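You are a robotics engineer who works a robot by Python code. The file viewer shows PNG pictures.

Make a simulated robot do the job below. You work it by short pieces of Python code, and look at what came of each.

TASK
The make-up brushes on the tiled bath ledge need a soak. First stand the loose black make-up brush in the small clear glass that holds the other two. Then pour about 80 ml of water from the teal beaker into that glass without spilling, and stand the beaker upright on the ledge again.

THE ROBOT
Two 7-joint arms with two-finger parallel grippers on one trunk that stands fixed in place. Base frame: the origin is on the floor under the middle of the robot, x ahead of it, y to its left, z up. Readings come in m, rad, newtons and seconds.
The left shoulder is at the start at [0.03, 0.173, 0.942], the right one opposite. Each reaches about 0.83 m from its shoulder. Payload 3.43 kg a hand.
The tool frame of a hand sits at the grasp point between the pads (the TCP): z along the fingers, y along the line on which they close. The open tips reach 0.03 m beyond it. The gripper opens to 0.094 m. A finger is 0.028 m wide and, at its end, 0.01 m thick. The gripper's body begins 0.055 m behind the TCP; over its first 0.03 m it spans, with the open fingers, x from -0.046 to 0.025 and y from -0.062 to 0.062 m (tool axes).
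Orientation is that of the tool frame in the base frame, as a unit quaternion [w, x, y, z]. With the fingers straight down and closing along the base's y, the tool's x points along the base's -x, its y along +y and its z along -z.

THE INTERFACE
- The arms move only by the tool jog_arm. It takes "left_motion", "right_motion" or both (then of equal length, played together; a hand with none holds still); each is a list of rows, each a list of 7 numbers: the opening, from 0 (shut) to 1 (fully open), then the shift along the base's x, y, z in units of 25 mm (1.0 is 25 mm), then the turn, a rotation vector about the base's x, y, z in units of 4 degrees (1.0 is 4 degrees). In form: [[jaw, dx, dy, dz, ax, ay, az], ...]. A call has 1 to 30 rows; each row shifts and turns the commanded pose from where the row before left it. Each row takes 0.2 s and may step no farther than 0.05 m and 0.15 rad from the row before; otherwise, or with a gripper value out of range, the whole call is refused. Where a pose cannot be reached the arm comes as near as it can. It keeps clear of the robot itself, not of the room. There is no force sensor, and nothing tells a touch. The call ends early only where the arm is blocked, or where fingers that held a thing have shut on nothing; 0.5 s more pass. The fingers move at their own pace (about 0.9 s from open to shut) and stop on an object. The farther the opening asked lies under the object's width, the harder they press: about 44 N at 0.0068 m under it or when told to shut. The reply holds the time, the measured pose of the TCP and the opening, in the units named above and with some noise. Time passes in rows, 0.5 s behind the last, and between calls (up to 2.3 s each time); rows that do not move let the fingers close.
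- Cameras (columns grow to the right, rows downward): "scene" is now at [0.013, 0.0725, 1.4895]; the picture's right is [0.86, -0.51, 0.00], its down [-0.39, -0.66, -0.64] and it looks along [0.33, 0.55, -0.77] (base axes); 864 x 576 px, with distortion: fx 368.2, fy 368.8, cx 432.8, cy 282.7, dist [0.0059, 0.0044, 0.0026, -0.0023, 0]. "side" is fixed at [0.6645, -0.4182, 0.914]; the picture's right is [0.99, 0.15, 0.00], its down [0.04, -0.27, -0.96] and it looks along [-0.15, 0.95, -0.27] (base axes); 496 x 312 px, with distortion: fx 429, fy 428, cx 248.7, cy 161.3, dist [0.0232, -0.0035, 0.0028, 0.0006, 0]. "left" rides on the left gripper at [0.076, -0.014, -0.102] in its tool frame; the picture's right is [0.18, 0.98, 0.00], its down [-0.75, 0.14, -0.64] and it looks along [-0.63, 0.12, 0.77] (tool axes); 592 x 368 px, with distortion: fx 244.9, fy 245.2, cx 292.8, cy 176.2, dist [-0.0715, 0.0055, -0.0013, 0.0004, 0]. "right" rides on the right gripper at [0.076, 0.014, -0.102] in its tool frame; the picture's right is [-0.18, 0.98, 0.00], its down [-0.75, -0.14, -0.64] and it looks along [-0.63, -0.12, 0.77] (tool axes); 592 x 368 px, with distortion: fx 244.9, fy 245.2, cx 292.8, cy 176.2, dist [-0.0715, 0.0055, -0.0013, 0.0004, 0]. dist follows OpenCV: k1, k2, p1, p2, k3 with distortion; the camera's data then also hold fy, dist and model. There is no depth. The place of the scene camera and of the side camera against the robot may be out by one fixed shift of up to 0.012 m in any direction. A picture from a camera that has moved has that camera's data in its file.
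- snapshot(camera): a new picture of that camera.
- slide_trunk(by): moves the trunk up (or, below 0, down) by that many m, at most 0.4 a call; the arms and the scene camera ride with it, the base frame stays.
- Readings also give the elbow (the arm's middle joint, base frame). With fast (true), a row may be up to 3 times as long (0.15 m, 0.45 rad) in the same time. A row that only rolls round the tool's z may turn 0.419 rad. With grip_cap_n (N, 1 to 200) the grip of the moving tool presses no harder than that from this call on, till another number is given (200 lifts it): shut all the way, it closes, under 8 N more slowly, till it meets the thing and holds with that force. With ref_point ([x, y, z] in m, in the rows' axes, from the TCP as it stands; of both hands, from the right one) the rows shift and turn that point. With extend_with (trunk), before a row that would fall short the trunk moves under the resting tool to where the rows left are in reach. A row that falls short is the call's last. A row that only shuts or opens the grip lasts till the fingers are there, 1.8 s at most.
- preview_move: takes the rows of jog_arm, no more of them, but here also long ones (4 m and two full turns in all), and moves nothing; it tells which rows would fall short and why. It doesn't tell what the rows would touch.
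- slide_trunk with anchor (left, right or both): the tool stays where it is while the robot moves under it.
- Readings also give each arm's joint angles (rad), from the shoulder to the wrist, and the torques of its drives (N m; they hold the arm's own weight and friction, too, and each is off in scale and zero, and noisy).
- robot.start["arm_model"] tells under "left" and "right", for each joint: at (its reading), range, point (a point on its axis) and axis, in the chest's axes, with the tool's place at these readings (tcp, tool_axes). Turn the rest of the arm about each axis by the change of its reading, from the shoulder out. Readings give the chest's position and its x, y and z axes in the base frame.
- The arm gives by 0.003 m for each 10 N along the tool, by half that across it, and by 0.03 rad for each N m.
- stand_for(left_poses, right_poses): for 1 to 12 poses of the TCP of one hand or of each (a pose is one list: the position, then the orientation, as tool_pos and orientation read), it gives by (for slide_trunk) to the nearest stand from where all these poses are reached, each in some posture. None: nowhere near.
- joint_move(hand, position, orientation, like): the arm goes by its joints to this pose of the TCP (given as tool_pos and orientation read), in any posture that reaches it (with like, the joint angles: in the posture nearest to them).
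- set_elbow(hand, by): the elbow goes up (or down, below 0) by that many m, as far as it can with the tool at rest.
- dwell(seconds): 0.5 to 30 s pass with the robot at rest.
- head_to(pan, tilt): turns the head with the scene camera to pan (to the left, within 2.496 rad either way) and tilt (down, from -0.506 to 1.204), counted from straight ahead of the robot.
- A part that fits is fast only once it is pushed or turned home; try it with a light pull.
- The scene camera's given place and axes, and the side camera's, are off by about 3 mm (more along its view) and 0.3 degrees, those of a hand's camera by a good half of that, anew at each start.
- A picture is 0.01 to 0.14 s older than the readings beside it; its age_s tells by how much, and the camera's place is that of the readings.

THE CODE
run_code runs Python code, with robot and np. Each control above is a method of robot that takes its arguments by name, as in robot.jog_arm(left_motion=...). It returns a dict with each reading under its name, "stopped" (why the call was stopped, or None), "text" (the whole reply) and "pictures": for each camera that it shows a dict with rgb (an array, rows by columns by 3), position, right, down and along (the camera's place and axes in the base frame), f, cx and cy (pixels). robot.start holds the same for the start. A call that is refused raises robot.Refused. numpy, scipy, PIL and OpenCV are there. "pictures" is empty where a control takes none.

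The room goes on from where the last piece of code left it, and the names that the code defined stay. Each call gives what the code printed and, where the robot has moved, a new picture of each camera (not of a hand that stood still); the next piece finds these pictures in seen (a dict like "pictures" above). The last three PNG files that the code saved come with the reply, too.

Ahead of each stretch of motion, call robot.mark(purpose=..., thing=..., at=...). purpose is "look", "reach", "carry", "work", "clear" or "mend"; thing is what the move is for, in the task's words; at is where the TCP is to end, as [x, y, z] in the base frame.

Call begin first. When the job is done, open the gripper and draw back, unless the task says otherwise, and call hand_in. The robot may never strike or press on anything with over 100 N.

Request:
begin()

```text
The code runs in /workdir/runs/start0.
time: 0.0
left_tool_pos: [0.3163, 0.4555, 0.846]
left_orientation: [0.0, 0.0, 1.0, 0.001]
left_opening: 0.0941
left_joint angles: [0.565, 0.168, -0.119, 1.909, -0.332, 0.867, -0.49]
left_joint torques: [-2.05, -7.99, 2.09, -6.08, -0.03, -0.09, 0.05]
left_elbow: [0.102, 0.328, 1.2163]
right_tool_pos: [0.4788, 0.0449, 0.826]
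right_orientation: [0.0, 0.0, 1.0, 0.0]
right_opening: 0.0941
right_joint angles: [-0.606, 0.859, -0.187, 1.471, -0.202, 0.991, 0.597]
right_joint torques: [-4.68, -15.09, 1.48, -5.38, 0.07, -0.04, 0.04]
right_elbow: [0.2507, -0.0976, 1.1661]
trunk travel left (down, up): [-0.059, 0.351]
chest position: [0.0012, 0.0019, 0.9419]
chest axes: [[1.0, 0.0, 0.0], [0.0, 1.0, 0.0], [0.0, 0.0, 1.0]]
head pan, tilt: [1.035, 0.88]
at 0 s; pictures: scene, right, left, side
```

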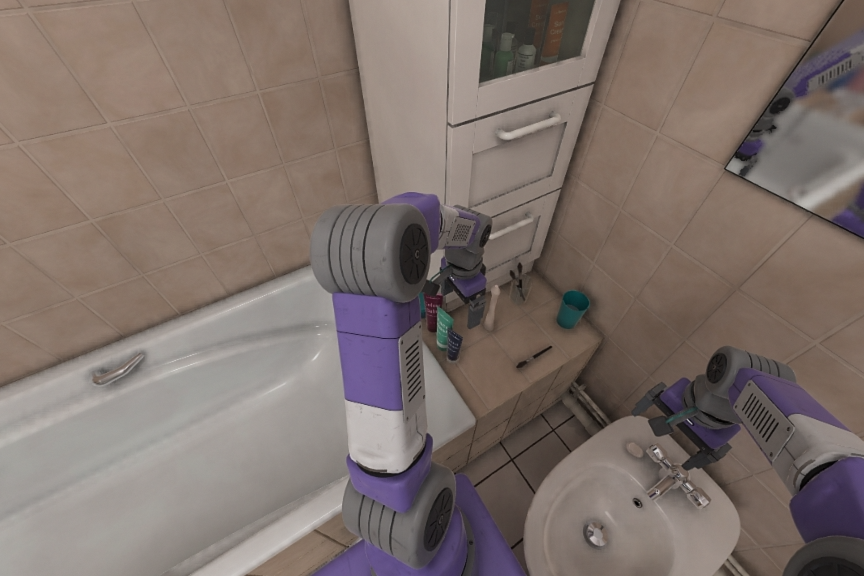

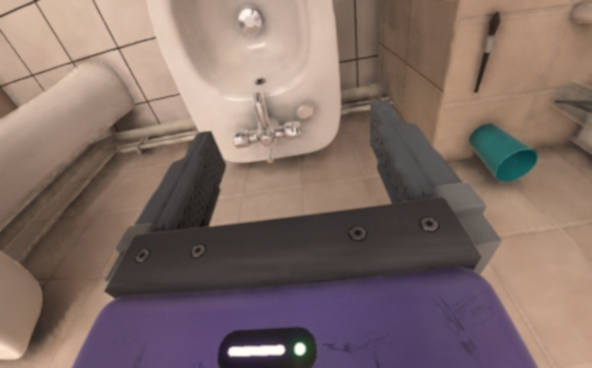

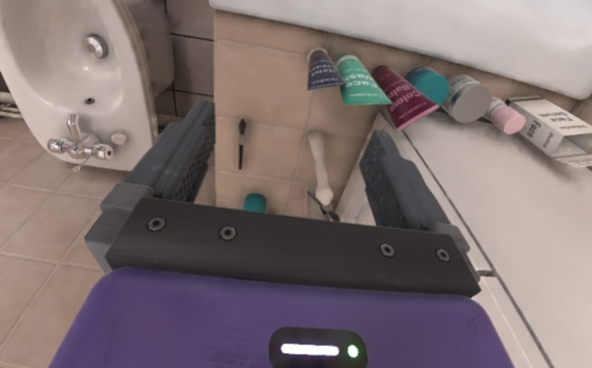

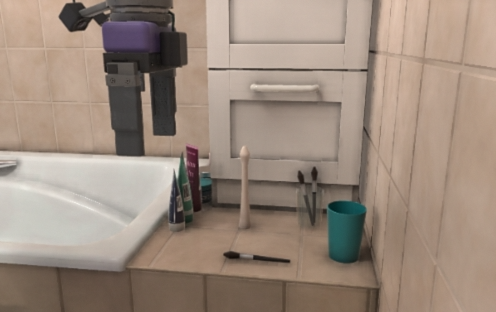

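```python
from PIL import Image
import cv2, os
print(robot.start.keys())
P=robot.start['pictures']
for k,v in P.items():
    print(k,{a:(b if a!='rgb' else b.shape) for a,b in v.items()})
print(robot.start['arm_model'])
def crop(p,box,s,name):
    im=Image.fromarray(p['rgb'] if isinstance(p,dict) else p).crop(box)
    im=im.resize((im.width*s,im.height*s),Image.BICUBIC); im.save(name)
crop(P['scene'],(410,230,630,420),5,'a.png')
crop(P['side'],(150,130,400,300),5,'b.png')
crop(P['right'],(420,0,592,200),5,'c.png')
```

```text
dict_keys(['stopped', 'text', 'time', 'left_tool_pos', 'left_orientation', 'left_opening', 'left_joint angles', 'left_joint torques', 'left_elbow', 'right_tool_pos', 'right_orientation', 'right_opening', 'right_joint angles', 'right_joint torques', 'right_elbow', 'trunk travel left (down, up)', 'chest position', 'chest axes', 'head pan, tilt', 'pictures', 'arm_model'])
scene {'position': array([0.013 , 0.0725, 1.4895]), 'right': array([ 0.8598, -0.5106,  0.    ]), 'down': array([-0.3934, -0.6625, -0.6374]), 'along': array([ 0.3255,  0.5481, -0.7705]), 'f': 368.2, 'cx': 432.8, 'cy': 282.7, 'fy': 368.8, 'dist': array([ 0.0059,  0.0044,  0.0026, -0.0023,  0.    ]), 'model': 'radial', 'age_s': 0.023, 'rgb': (576, 864, 3)}
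right {'position': array([0.4027, 0.0605, 0.9286]), 'right': array([ 1.834e-01,  9.830e-01, -8.000e-04]), 'down': array([ 0.7535, -0.1401,  0.6423]), 'along': array([ 0.6313, -0.1185, -0.7665]), 'f': 244.9, 'cx': 292.8, 'cy': 176.2, 'fy': 245.2, 'dist': array([-0.0715,  0.0055, -0.0013,  0.0004,  0.    ]), 'model': 'radial', 'age_s': 0.043, 'rgb': (368, 592, 3)}
left {'position': array([0.24  , 0.4421, 0.9476]), 'right': array([-1.84e-01,  9.83e-01, -2.00e-04]), 'down': array([0.7533, 0.1412, 0.6422]), 'along': array([ 0.6314,  0.118 , -0.7665]), 'f': 244.9, 'cx': 292.8, 'cy': 176.2, 'fy': 245.2, 'dist': array([-0.0715,  0.0055, -0.0013,  0.0004,  0.    ]), 'model': 'radial', 'age_s': 0.019, 'rgb': (368, 592, 3)}
side {'position': array([ 0.6645, -0.4182,  0.914 ]), 'right': array([0.9883, 0.1526, 0.    ]), 'down': array([ 0.0411, -0.266 , -0.9631]), 'along': array([-0.147 ,  0.9518, -0.2691]), 'f': 429.0, 'cx': 248.7, 'cy': 161.3, 'fy': 428.0, 'dist': array([ 0.0232, -0.0035,  0.0028,  0.0006,  0.    ]), 'model': 'radial', 'age_s': 0.027, 'rgb': (312, 496, 3)}
{'left': {'at': [0.56479, 0.16808, -0.11903, 1.90939, -0.33074, 0.86743, -0.48974], 'range': [[-2.25147, 2.25147], [-1.46608, 2.05949], [-2.56563, 2.56563], [0.03491, 2.56563], [-2.86234, 2.86234], [-2.00713, 2.00713], [-3.00197, 3.00197]], 'point': [[0.03, 0.1192, -0.1485], [0.03, 0.1734, 0.0], [0.0437, 0.2143, 0.0866], [0.1027, 0.3284, 0.2756], [0.1805, 0.3829, 0.2396], [0.3167, 0.4556, 0.1088], [0.3167, 0.4557, 0.0388]], 'axis': [[0.0, 0.3429, 0.9394], [-0.5353, 0.7935, -0.2896], [-0.1413, -0.4222, -0.8954], [-0.6304, 0.7358, -0.2474], [-0.673, -0.3592, 0.6465], [-0.4706, 0.8824, 0.0004], [-0.0002, -0.0005, 1.0]], 'slides': [False, False, False, False, False, False, False], 'tcp': [0.3167, 0.4557, -0.0962], 'tool_axes':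 [[-1.0, -0.0002, -0.0002], [-0.0002, 1.0, 0.0005], [0.0002, 0.0005, -1.0]]}, 'right': {'at': [-0.60511, 0.85923, -0.18658, 1.47131, -0.20316, 0.99117, 0.59725], 'range': [[-2.25147, 2.25147], [-1.46608, 2.05949], [-2.56563, 2.56563], [0.03491, 2.56563], [-2.86234, 2.86234], [-2.00713, 2.00713], [-3.00197, 3.00197]], 'point': [[0.03, -0.1192, -0.1485], [0.03, -0.1734, 0.0], [0.0902, -0.156, 0.0736], [0.2533, -0.099, 0.2232], [0.3389, -0.0494, 0.2001], [0.479, 0.0458, 0.0893], [0.479, 0.0458, 0.0193]], 'axis': [[0.0, 0.3429, -0.9394], [-0.5689, 0.7726, 0.282], [0.6228, 0.1808, 0.7612], [-0.4594, 0.8721, 0.1688], [0.692, 0.4705, -0.5475], [-0.5623, 0.827, 0.0], [0.0002, 0.0001, -1.0]], 'slides': [False, False, False, False, False, False, False], 'tcp': [0.479, 0.0458, -0.1157], 'tool_axes': [[-1.0, 0.0001, -0.0002], [0.0001, 1.0, 0.0001], [0.0002, 0.0001, -1.0]]}}
at 0 s; pictures: a.png, b.png, c.png
```

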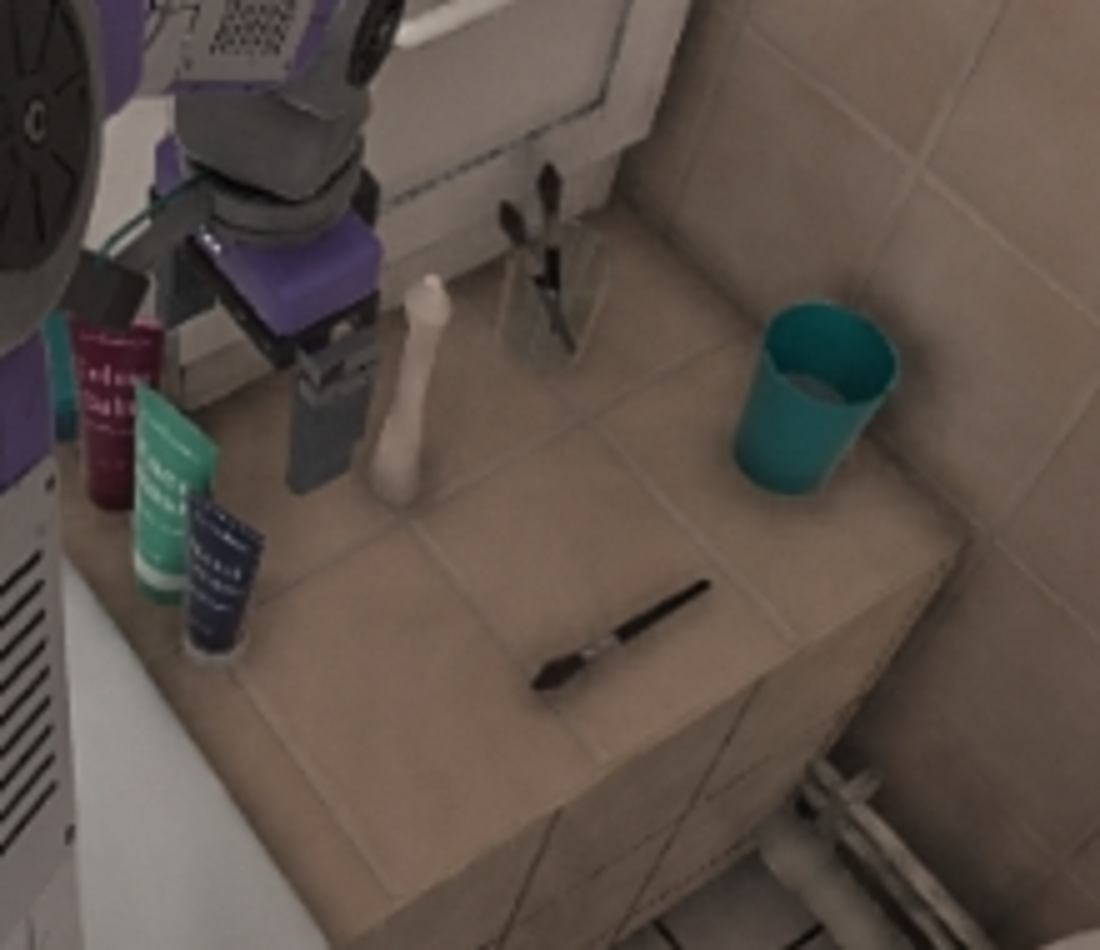

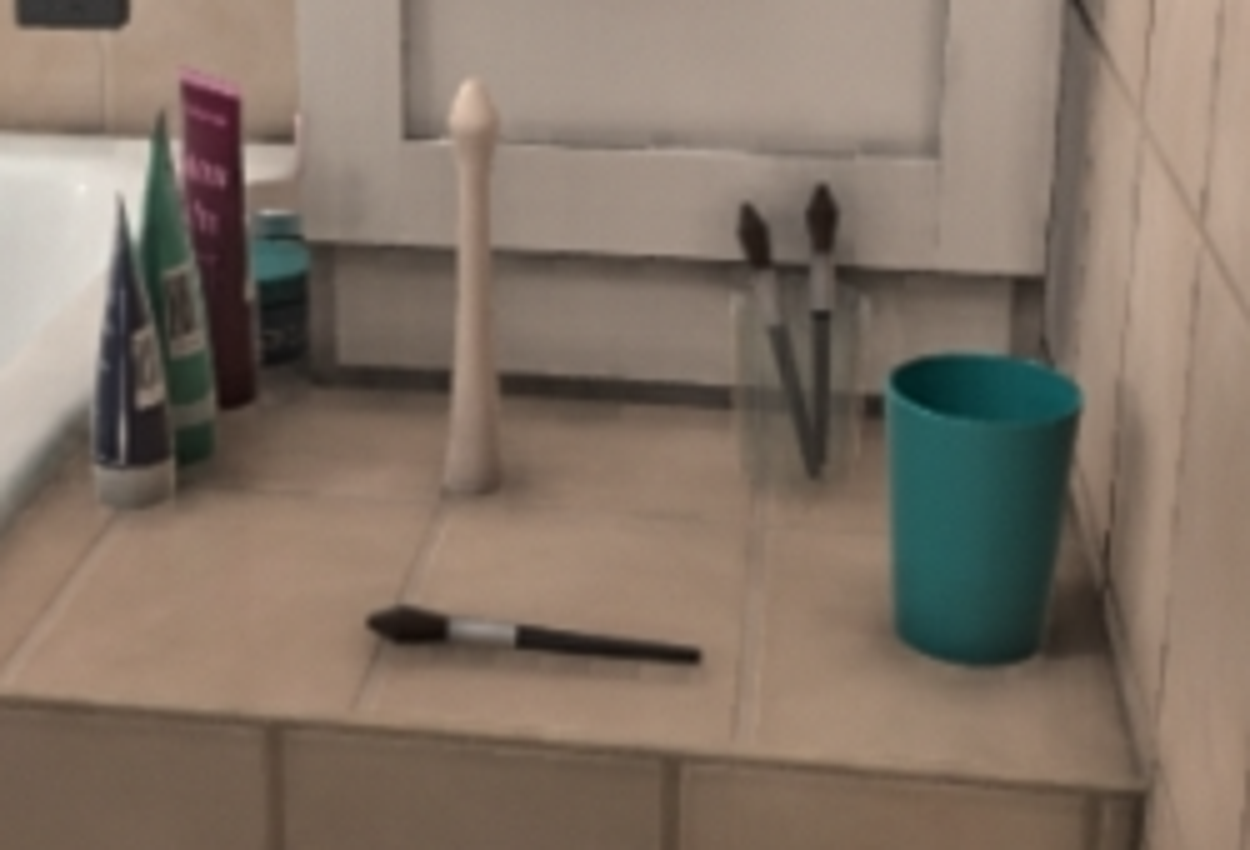

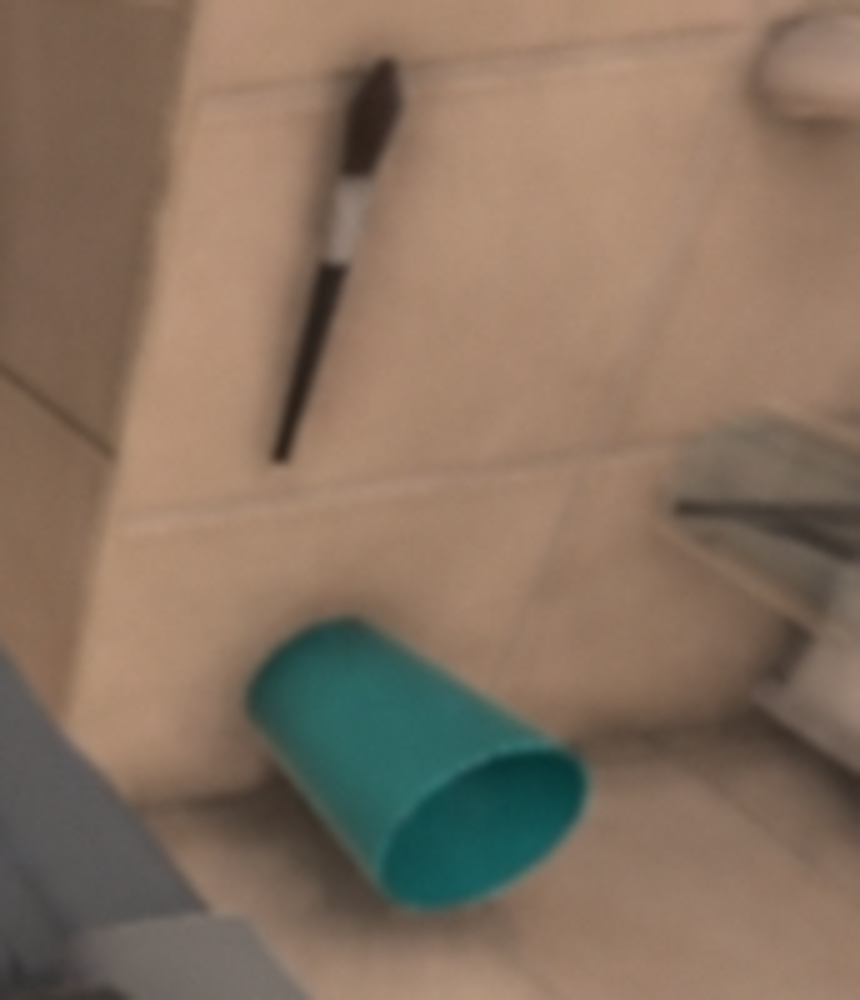

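```python
def K(p): return np.array([[p['f'],0,p['cx']],[0,p['fy'],p['cy']],[0,0,1]])
def Rm(p): return np.array([p['right'],p['down'],p['along']])
def ray(p,uv):
    x=cv2.undistortPointsIter(np.array([[uv]],float),K(p),np.array(p['dist']),None,None,(3,100,1e-10))[0,0]
    d=Rm(p).T@np.array([x[0],x[1],1]); return np.array(p['position']),d/np.linalg.norm(d)
def proj(p,X):
    X=np.atleast_2d(np.array(X,float)); Xc=(X-p['position'])@Rm(p).T
    return cv2.projectPoints(Xc,np.zeros(3),np.zeros(3),K(p),np.array(p['dist']))[0][:,0]
def tri(obs):
    A=np.zeros((3,3));b=np.zeros(3)
    for p,uv in obs:
        o,d=ray(p,uv);M=np.eye(3)-np.outer(d,d);A+=M;b+=M@o
    X=np.linalg.solve(A,b)
    return X,[np.round(proj(p,X)[0]-uv,1) for p,uv in obs]
def onz(p,uv,z):
    o,d=ray(p,uv);return o+d*(z-o[2])/d[2]
def onax(p,uv,ax,v):
    o,d=ray(p,uv);return o+d*(v-o[ax])/d[ax]
np.set_printoptions(precision=4,suppress=True,linewidth=160)
def un(box,s): return lambda x,y:(box[0]+(x+.5)/s-.5,box[1]+(y+.5)/s-.5)
a=un((410,230),5);b=un((150,130),5);c=un((420,0),5)
S,D,R_,L_=P['scene'],P['side'],P['right'],P['left']
print('handle end',tri([(S,a(708,583)),(D,b(700,656)),(R_,c(280,461)),(L_,(240.5,169))]))
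print('tip',tri([(S,a(532,686)),(D,b(367,624)),(R_,c(390,60)),(L_,(243,118.5))]))
print('ferrule/handle',tri([(S,a(617,637)),(D,b(517,637)),(R_,c(336,265))]))
print('ferrule/hair',tri([(S,a(582,657)),(D,b(447,629)),(R_,c(356,177))]))
print('beaker rim c',tri([(S,a(832,353)),(D,b(985,388)),(R_,c(484,826))]))
print('ledge corner',tri([(S,a(968,535)),(D,b(1143,792))]))
print('pink top',tri([(S,a(432,280)),(D,b(474,79))]))
print('pink base',tri([(S,a(395,482)),(D,b(472,484))]))
print('br1 tip',tri([(S,a(505,201)),(D,b(746,203))]))
print('br2 tip',tri([(S,a(550,163)),(D,b(823,183))]))
print('br end',tri([(S,a(573,352)),(D,b(815,478)),(R_,c(675,508))]))
crop(P['left'],(190,20,450,240),5,'a.png')
crop(P['side'],(280,155,380,270),10,'b.png')
crop(P['scene'],(495,250,605,340),10,'c.png')
```

```text
handle end (array([0.6283, 0.3822, 0.4773]), [array([0.3, 0.1]), array([1.1, 0.6]), array([ 2.2, -1.2]), array([-0.8, -0.2])])
tip (array([0.4888, 0.382 , 0.481 ]), [array([ 0.7, -0. ]), array([1.2, 0.4]), array([ 2. , -2.6]), array([-0.4, -0.3])])
ferrule/handle (array([0.5526, 0.3793, 0.4823]), [array([0.8, 0.4]), array([1.1, 0.1]), array([ 1.8, -2.1])])
ferrule/hair (array([0.5237, 0.3785, 0.484 ]), [array([0.7, 0.8]), array([1.3, 0.2]), array([ 2.3, -2.1])])
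beaker rim c (array([0.7383, 0.4301, 0.5835]), [array([0.3, 0.7]), array([0.4, 0.5]), array([2. , 0.2])])
ledge corner (array([0.7971, 0.3256, 0.4696]), [array([-0.5,  0.7]), array([ 1.2, -0.9])])
pink top (array([0.5048, 0.5485, 0.6789]), [array([ 0. , -0.1]), array([-0.1,  0.1])])
pink base (array([0.5044, 0.544 , 0.475 ]), [array([-0. ,  0.1]), array([ 0.1, -0.1])])
br1 tip (array([0.6313, 0.6221, 0.6021]), [array([-0., -0.]), array([-0., -0.])])
br2 tip (array([0.6692, 0.6263, 0.6132]), [array([-0.,  0.]), array([ 0. , -0.1])])
br end (array([0.6722, 0.5624, 0.4794]), [array([0.9, 0.3]), array([0.6, 0.8]), array([ 2.8, -1.4])])
at 0 s; pictures: a.png, b.png, c.png
```

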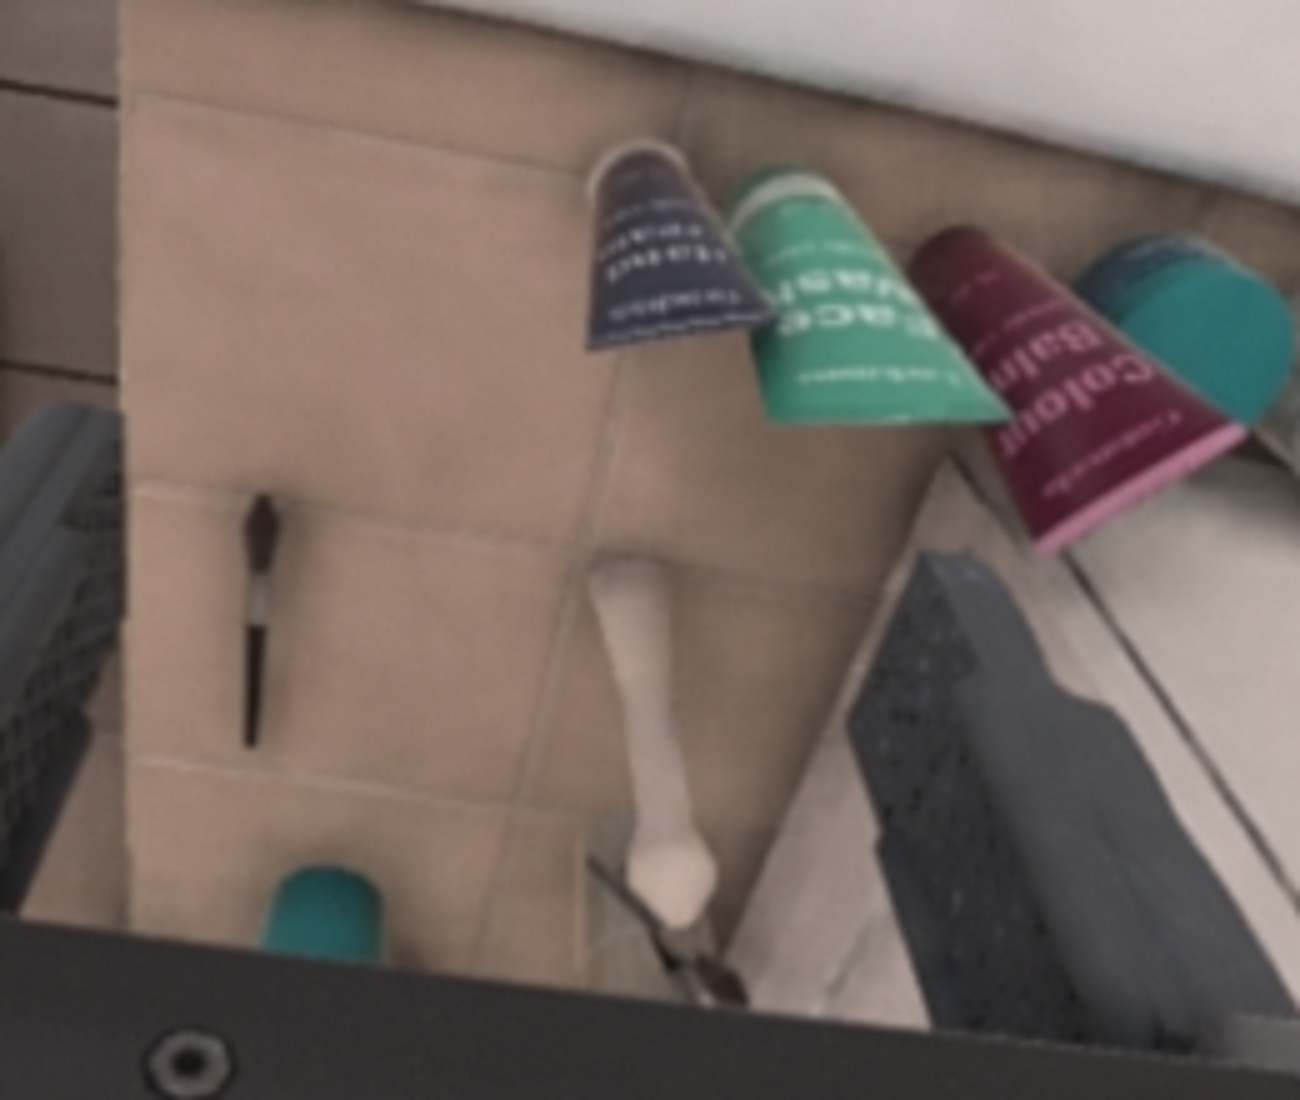

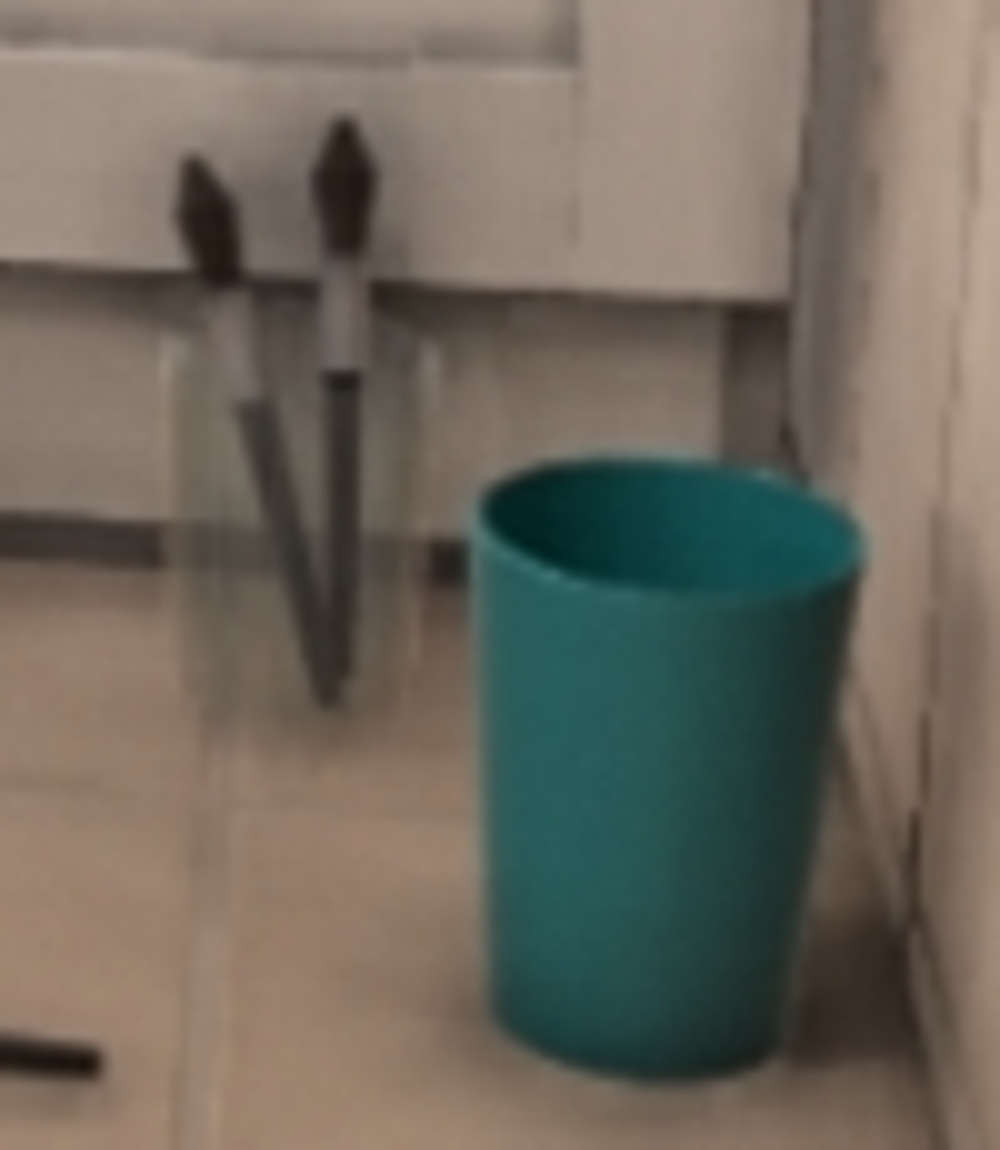

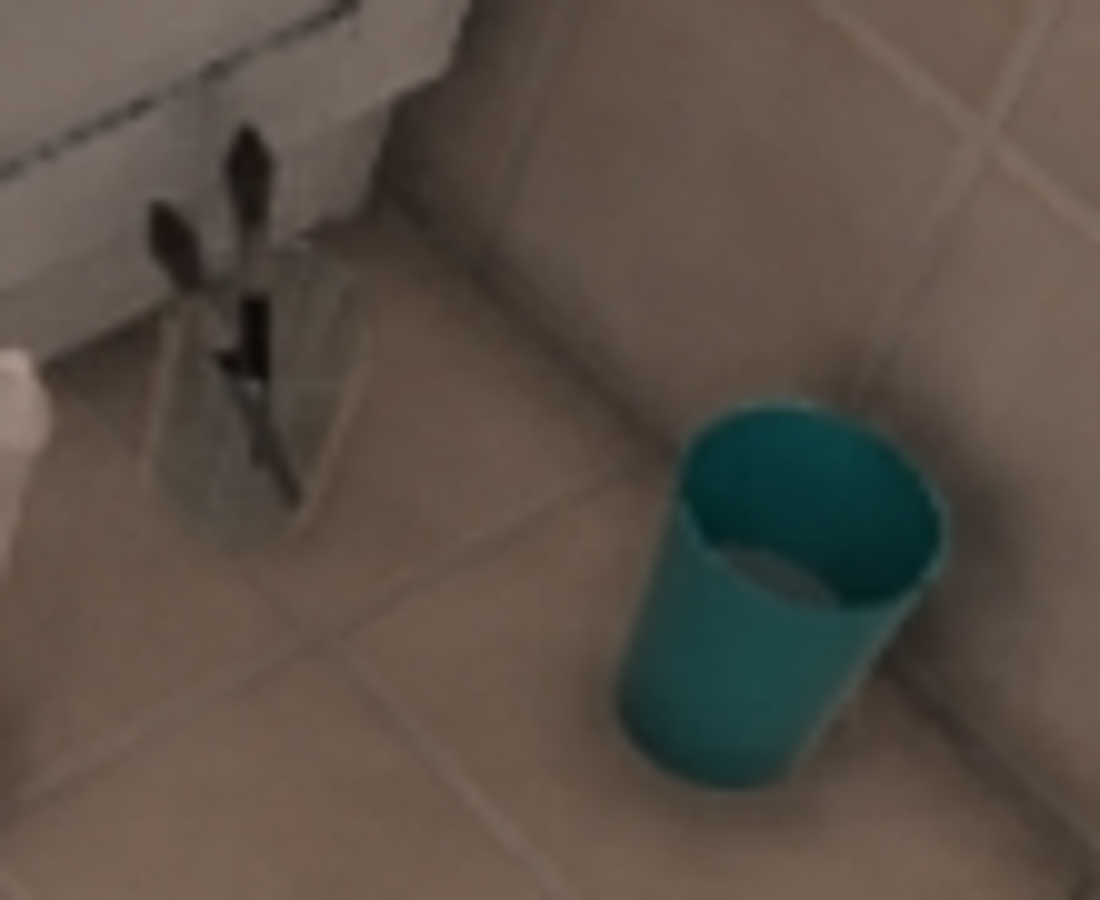

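```python
def snap(cam,n=1):
    acc=None
    for i in range(n):
        r=robot.snapshot(camera=cam); p=r['pictures'][cam]
        acc=p['rgb'].astype(float) if acc is None else acc+p['rgb']
    p=dict(p); p['f32']=acc/n; p['rgb']=np.clip(acc/n+.5,0,255).astype(np.uint8); p['time']=r.get('time'); return p
import time
t=time.time()
S1=snap('scene',8);D1=snap('side',8);R1=snap('right',4);L1=snap('left',4)
print(time.time()-t,S1['time'],L1['time'])
def crop2(p,box,s,name,pts=None,lo=None,hi=None):
    f=p.get('f32',p['rgb']).astype(np.float32)[box[1]:box[3],box[0]:box[2]]
    f=cv2.resize(f,None,fx=s,fy=s,interpolation=cv2.INTER_CUBIC)
    lo=np.percentile(f,0.5) if lo is None else lo; hi=np.percentile(f,99.8) if hi is None else hi
    f=np.ascontiguousarray(np.clip((f-lo)/(hi-lo)*255,0,255).astype(np.uint8))
    if pts is not None:
        for X,col in pts:
            for u,v in proj(p,X):
                if abs(u)<5000 and abs(v)<5000: cv2.circle(f,(int(round((u-box[0]+.5)*s-.5)),int(round((v-box[1]+.5)*s-.5))),1,col,-1)
    Image.fromarray(f).save(name)
crop2(D1,(280,155,380,270),10,'b.png')
crop2(S1,(495,250,605,340),10,'c.png')
crop2(R1,(460,60,592,200),8,'a.png')
```

```text
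8.580355405807495 None None
at 0 s; pictures: b.png, c.png, a.png
```

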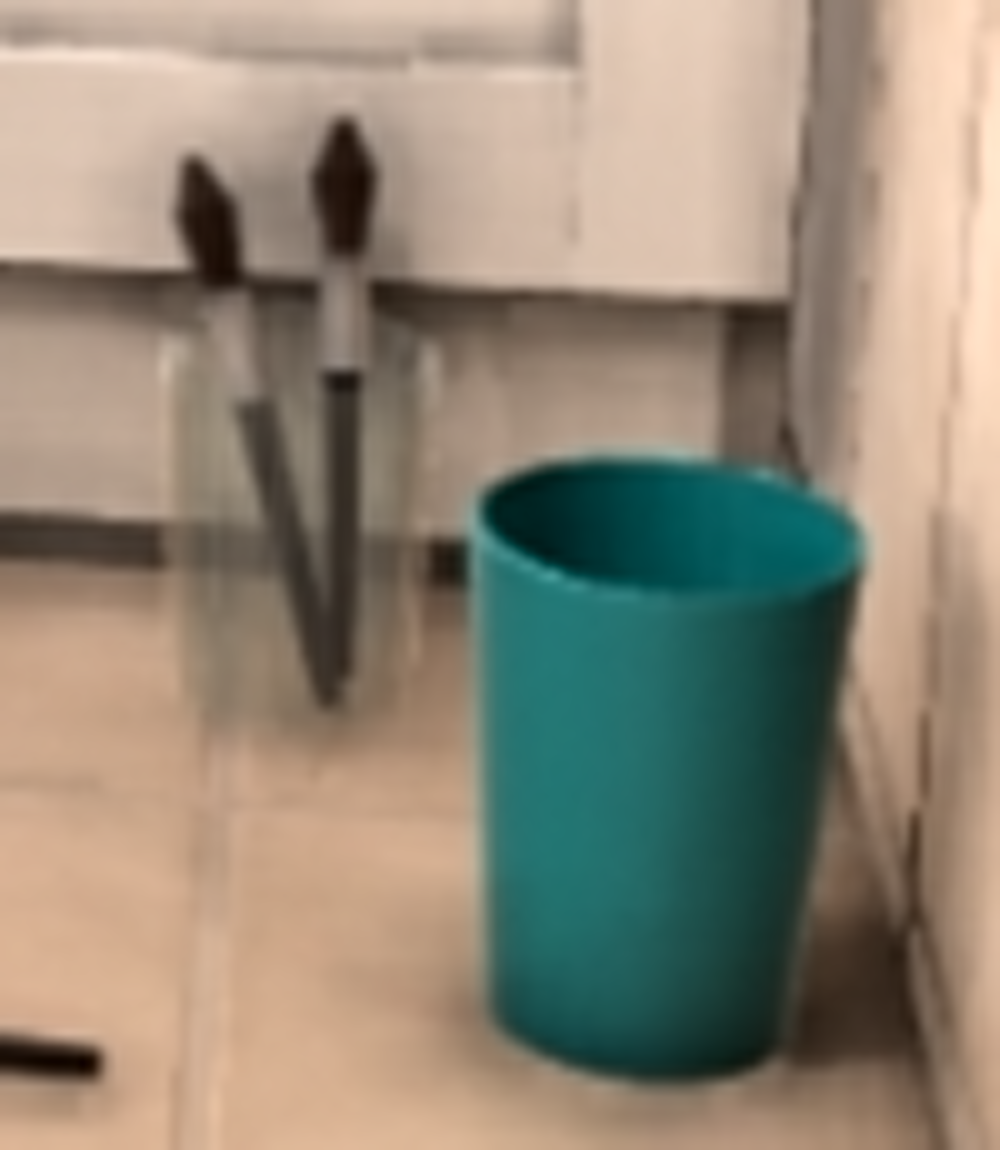

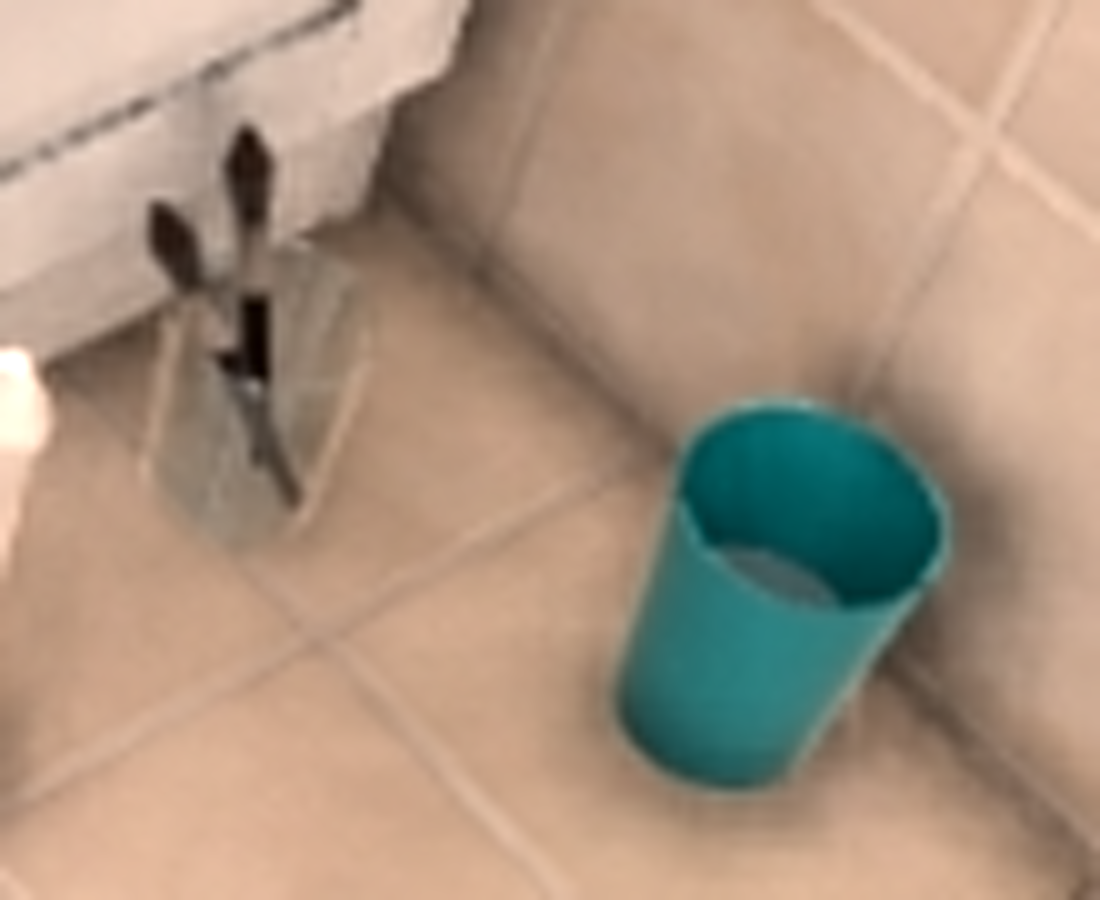

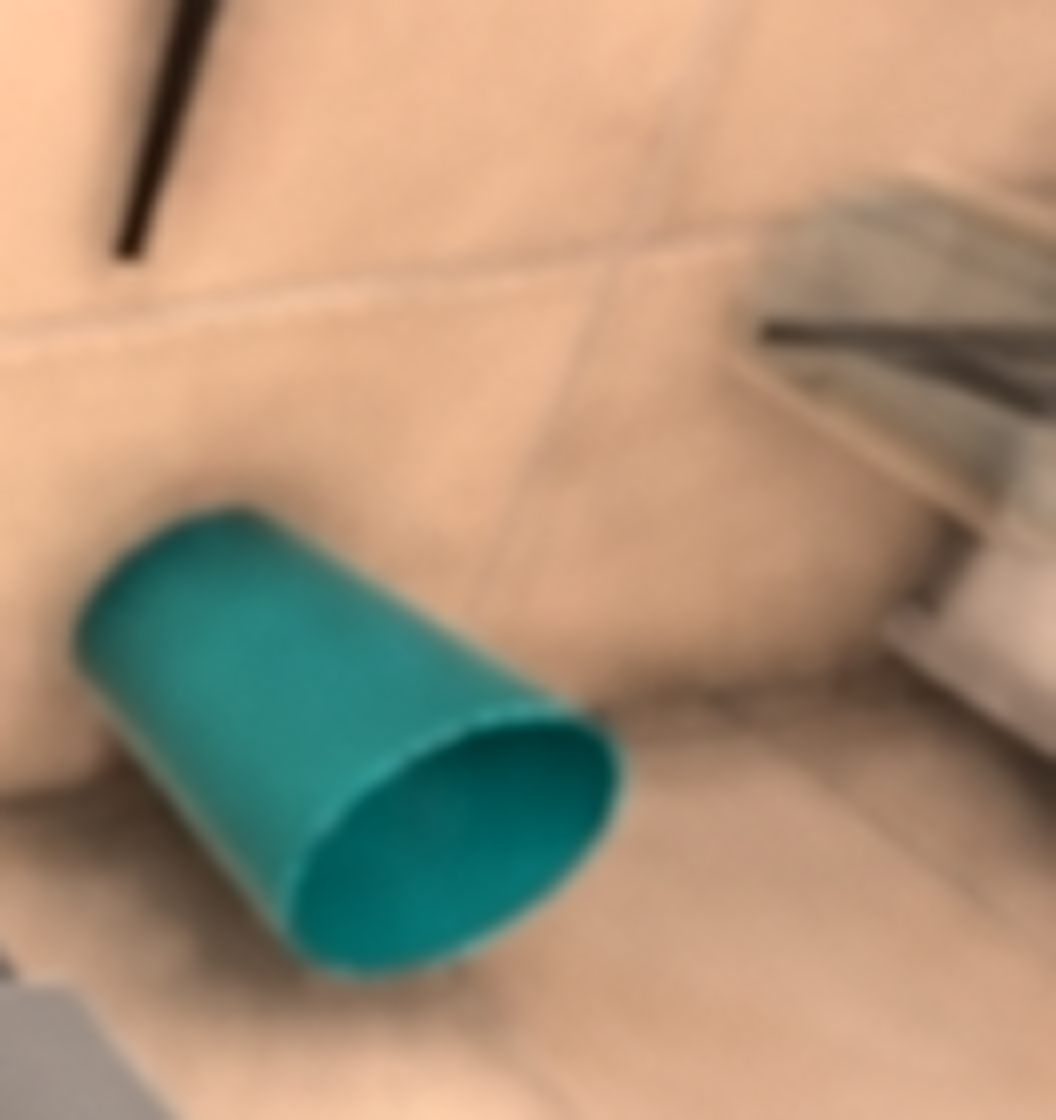

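```python
from scipy.optimize import least_squares
from scipy.spatial.transform import Rotation as Rot
l=un((190,20),5)
pts={'hend':[('S',a(708,583)),('D',b(700,656)),('R',c(280,461)),('L',l(251,746))],
'tip':[('S',a(532,686)),('D',b(367,624)),('R',c(390,60)),('L',l(263,495))],
'f1':[('S',a(617,637)),('D',b(517,637)),('R',c(336,265)),('L',l(257,626))],
'f2':[('S',a(582,657)),('D',b(447,629)),('R',c(356,177)),('L',l(260,573))],
'ptop':[('S',a(432,278)),('D',b(474,79)),('L',l(678,920))],
'bend':[('S',a(573,352)),('D',b(815,478)),('R',c(675,508)),('L',l(590,857))],
'x1':[('S',a(585,422)),('D',b(760,528)),('R',c(583,455)),('L',l(520,808))],
'x2':[('S',a(402,517)),('D',b(440,503)),('L',l(585,548))],
'b1':[('S',a(505,201)),('D',b(746,203))],
'b2':[('S',a(550,163)),('D',b(823,183))],
't1':[('S',a(263,541)),('D',b(121,193)),('L',l(586,351))],
't3':[('S',a(164,322)),('D',b(241,92)),('L',l(1040,553))],
}
cams={'S':S1,'D':D1,'R':R1,'L':L1}
def adj(p,dt,dr):
    q=dict(p);q['position']=np.array(p['position'])+dt;Rr=Rot.from_rotvec(dr)
    for k in('right','down','along'):q[k]=Rr.apply(p[k])
    return q
names=list(pts)
X0=np.array([tri([(cams[k],uv) for k,uv in pts[n]])[0] for n in names])
def getc(x):
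    return {k:adj(cams[k],x[3+6*i:6+6*i]+(x[:3] if k in'SD' else 0),x[6+6*i:9+6*i]) for i,k in enumerate('SDRL')}
def res(x):
    cs=getc(x);X=x[27:].reshape(-1,3);r=[x[:3]/0.006]
    for i,k in enumerate('SDRL'):
        s=1 if k in'SD' else .6
        r+=[x[3+6*i:6+6*i]/(.002*s),x[6+6*i:9+6*i]/(np.radians(.2)*s)]
    for n,Xi in zip(names,X):
        for k,uv in pts[n]: r.append((proj(cs[k],Xi)[0]-uv)/.5)
    return np.concatenate(r)
o=least_squares(res,np.r_[np.zeros(27),X0.ravel()],loss='soft_l1',x_scale=.01)
print(o.x[:3],'\n',o.x[3:27].reshape(4,6));C=getc(o.x)
for n,Xi in zip(names,o.x[27:].reshape(-1,3)): print(n,Xi,[(k,np.round(proj(C[k],Xi)[0]-uv,1).tolist()) for k,uv in pts[n]])
```

```text
[ 0.0065 -0.0005 -0.0036] 
 [[ 0.0002  0.0002 -0.0003  0.0011  0.0022 -0.0029]
 [ 0.0003 -0.0002 -0.     -0.0016 -0.0007  0.0005]
 [-0.0002 -0.0001  0.0001  0.0004 -0.0002  0.001 ]
 [-0.      0.0001 -0.     -0.0001 -0.0003 -0.0002]]
hend [0.6323 0.3819 0.4729] [('S', [-0.2, 0.1]), ('D', [-0.1, 0.0]), ('R', [-0.0, 0.1]), ('L', [0.0, 0.1])]
tip [0.4923 0.3818 0.477 ] [('S', [0.2, 0.0]), ('D', [-0.1, -0.4]), ('R', [-0.6, -0.2]), ('L', [0.5, 0.2])]
f1 [0.5574 0.3814 0.4763] [('S', [-0.1, -0.0]), ('D', [0.5, -0.3]), ('R', [-0.1, -0.1]), ('L', [-0.1, -0.4])]
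f2 [0.5285 0.3809 0.4773] [('S', [-0.3, 0.4]), ('D', [0.7, -0.1]), ('R', [0.2, 0.2]), ('L', [-0.3, -0.6])]
ptop [0.5117 0.5463 0.6745] [('S', [0.5, 0.5]), ('D', [0.1, -0.2]), ('L', [0.3, -0.1])]
bend [0.6771 0.564  0.4739] [('S', [0.1, -0.0]), ('D', [-0.1, 0.3]), ('R', [0.1, -0.2]), ('L', [0.0, 1.0])]
x1 [0.6524 0.5201 0.4657] [('S', [0.1, -0.5]), ('D', [-0.1, 0.5]), ('R', [0.4, 0.2]), ('L', [-0.4, -0.4])]
x2 [0.4983 0.5212 0.4678] [('S', [-0.5, 0.1]), ('D', [-0.1, 0.1]), ('L', [-0.1, 0.5])]
b1 [0.6378 0.6211 0.5967] [('S', [-0.0, 0.1]), ('D', [0.0, -0.0])]
b2 [0.6756 0.6251 0.6079] [('S', [-0.1, 0.1]), ('D', [0.1, -0.1])]
t1 [0.3538 0.482  0.6285] [('S', [-0.3, -2.0]), ('D', [-2.1, 0.6]), ('L', [-0.1, 0.3])]
t3 [0.3786 0.6183 0.6452] [('S', [0.7, -0.1]), ('D', [0.1, -0.1]), ('L', [0.1, -0.2])]
at 0 s; pictures: none, as the robot has not moved
```

```python
calx=o.x.copy()
def circ(cx,cy,z,r,n=90):
    t=np.linspace(0,2*np.pi,n,endpoint=False);return np.c_[cx+r*np.cos(t),cy+r*np.sin(t),np.full(n,z)]
def hull_d(p,X,uvs):
    h=cv2.convexHull(proj(p,X).astype(np.float32)*100)
    return np.array([cv2.pointPolygonTest(h,(float(u*100),float(v*100)),True)/100 for u,v in uvs])
bb=un((280,155),10);cc=un((495,250),10);aa=un((460,60),8)
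sil={'D':[bb(*q) for q in[(472,520),(477,650),(483,850),(489,1010),(540,1055),(660,1082),(750,1066),(786,1030),(815,850),(845,670),(866,550),(820,494),(720,461),(620,453),(520,470)]],
'S':[cc(*q) for q in[(677,470),(650,580),(615,700),(640,755),(720,791),(790,775),(860,680),(935,580),(950,530),(920,460),(850,410),(780,398),(715,415)]],
'R':[aa(*q) for q in[(72,640),(110,565),(170,522),(240,505),(400,605),(560,705),(627,780),(590,870),(480,950),(370,982),(300,950),(190,805)]]}
def rb(x):
    X=np.r_[circ(x[0],x[1],x[2],x[3],180),circ(x[0],x[1],x[4],x[5],180)]
    return np.concatenate([hull_d(C[k],X,v) for k,v in sil.items()])
ob=least_squares(rb,[.743,.43,.468,.03,.58,.04],diff_step=1e-3);B=ob.x;print('beaker',B,np.round(ob.fun,1))
silg={'D':[bb(*q) for q in[(160,350),(166,540),(180,690),(440,360),(428,540),(418,660),(300,738),(380,312)]],
'S':[cc(*q) for q in[(165,325),(140,470),(240,552),(305,527),(370,355),(310,243),(175,525)]],
'R':[aa(*q) for q in[(925,160),(1050,205),(735,365),(980,530),(780,230),(850,180)]]}
def rg(x):
    X=np.r_[circ(x[0],x[1],B[2],x[2],180),circ(x[0],x[1],x[3],x[4],180)]
    return np.concatenate([hull_d(C[k],X,v) for k,v in silg.items()])
og=least_squares(rg,[.665,.585,.028,.56,.033],diff_step=1e-3);G=og.x;print('glass',G,np.round(og.fun,1))
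ov=[(circ(B[0],B[1],B[2],B[3]),(255,0,0)),(circ(B[0],B[1],B[4],B[5]),(255,0,0)),(circ(G[0],G[1],B[2],G[2]),(0,0,255)),(circ(G[0],G[1],G[3],G[4]),(0,0,255))]
rz=lambda z:B[3]+(B[5]-B[3])*(z-B[2])/(B[4]-B[2])
ov2=[(circ(B[0],B[1],z,rz(z)-.002),(255,255,0)) for z in(.50,.51,.52)]
crop2(C['D'],(280,155,380,270),10,'b.png',ov)
crop2(C['S'],(495,250,605,340),10,'c.png',ov+ov2)
crop2(C['R'],(460,60,592,200),8,'a.png',ov)
z0=B[2]
print('ledge corner',onz(C['S'],a(968,535),z0),onz(C['D'],b(1143,792),z0))
print('wall foot',onz(C['R'],c(150,803),z0),onz(C['R'],c(620,735),z0),onz(C['S'],a(620,200),z0),onz(C['D'],b(1100,590),z0))
print('cab lower right',tri([(C['S'],a(650,135)),(C['D'],b(1043,276))]))
print('cab drawer top right',tri([(C['S'],(561,189)),(C['D'],(367,70))]))
print('handle R',tri([(C['S'],(531,220)),(C['D'],(318,88))]))
print('plinth',onz(C['D'],b(600,400),z0),onz(C['D'],b(315,385),z0))
```

```text
beaker [0.7434 0.4308 0.4678 0.031  0.5808 0.0396] [-0.1  0.  -0.  -0.1  0.2  0.4  0.5  0.1  0.1  0.  -0.1  0.5  0.3  0.4  0.6 -0.4  0.2 -0.1 -0.4 -0.2 -0.3 -0.3 -0.5 -0.3 -0.4 -0.6 -0.5 -0.5 -0.2 -0.3 -0.3
 -0.4  0.7  0.3  0.1 -0.5 -0.1 -0.4  0.6  0.8]
glass [0.6674 0.5886 0.0304 0.5587 0.0342] [-0.4 -0.1  1.   0.5  0.  -0.1  0.2 -0.2  0.1  0.1 -0.4 -0.4  0.2  0.3  0.3 -0.2 -0.4 -0.2 -0.2  0.1  0.4]
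ledge corner [0.8029 0.3243 0.4678] [0.8003 0.3157 0.4678]
wall foot [0.802  0.3681 0.4678] [0.8021 0.5995 0.4678] [0.8014 0.6581 0.4678] [0.8033 0.479  0.4678]
cab lower right (array([0.7875, 0.6401, 0.5601]), [array([-0.1,  0.2]), array([ 0.2, -0.2])])
cab drawer top right (array([0.787 , 0.6392, 0.8437]), [array([ 0.3, -0.3]), array([-0.4,  0.4])])
handle R (array([0.6724, 0.6181, 0.799 ]), [array([ 1.3, -1.7]), array([-1.8,  1.7])])
plinth [0.561  0.6649 0.4678] [0.4028 0.6624 0.4678]
at 0 s; pictures: b.png, c.png, a.png
```

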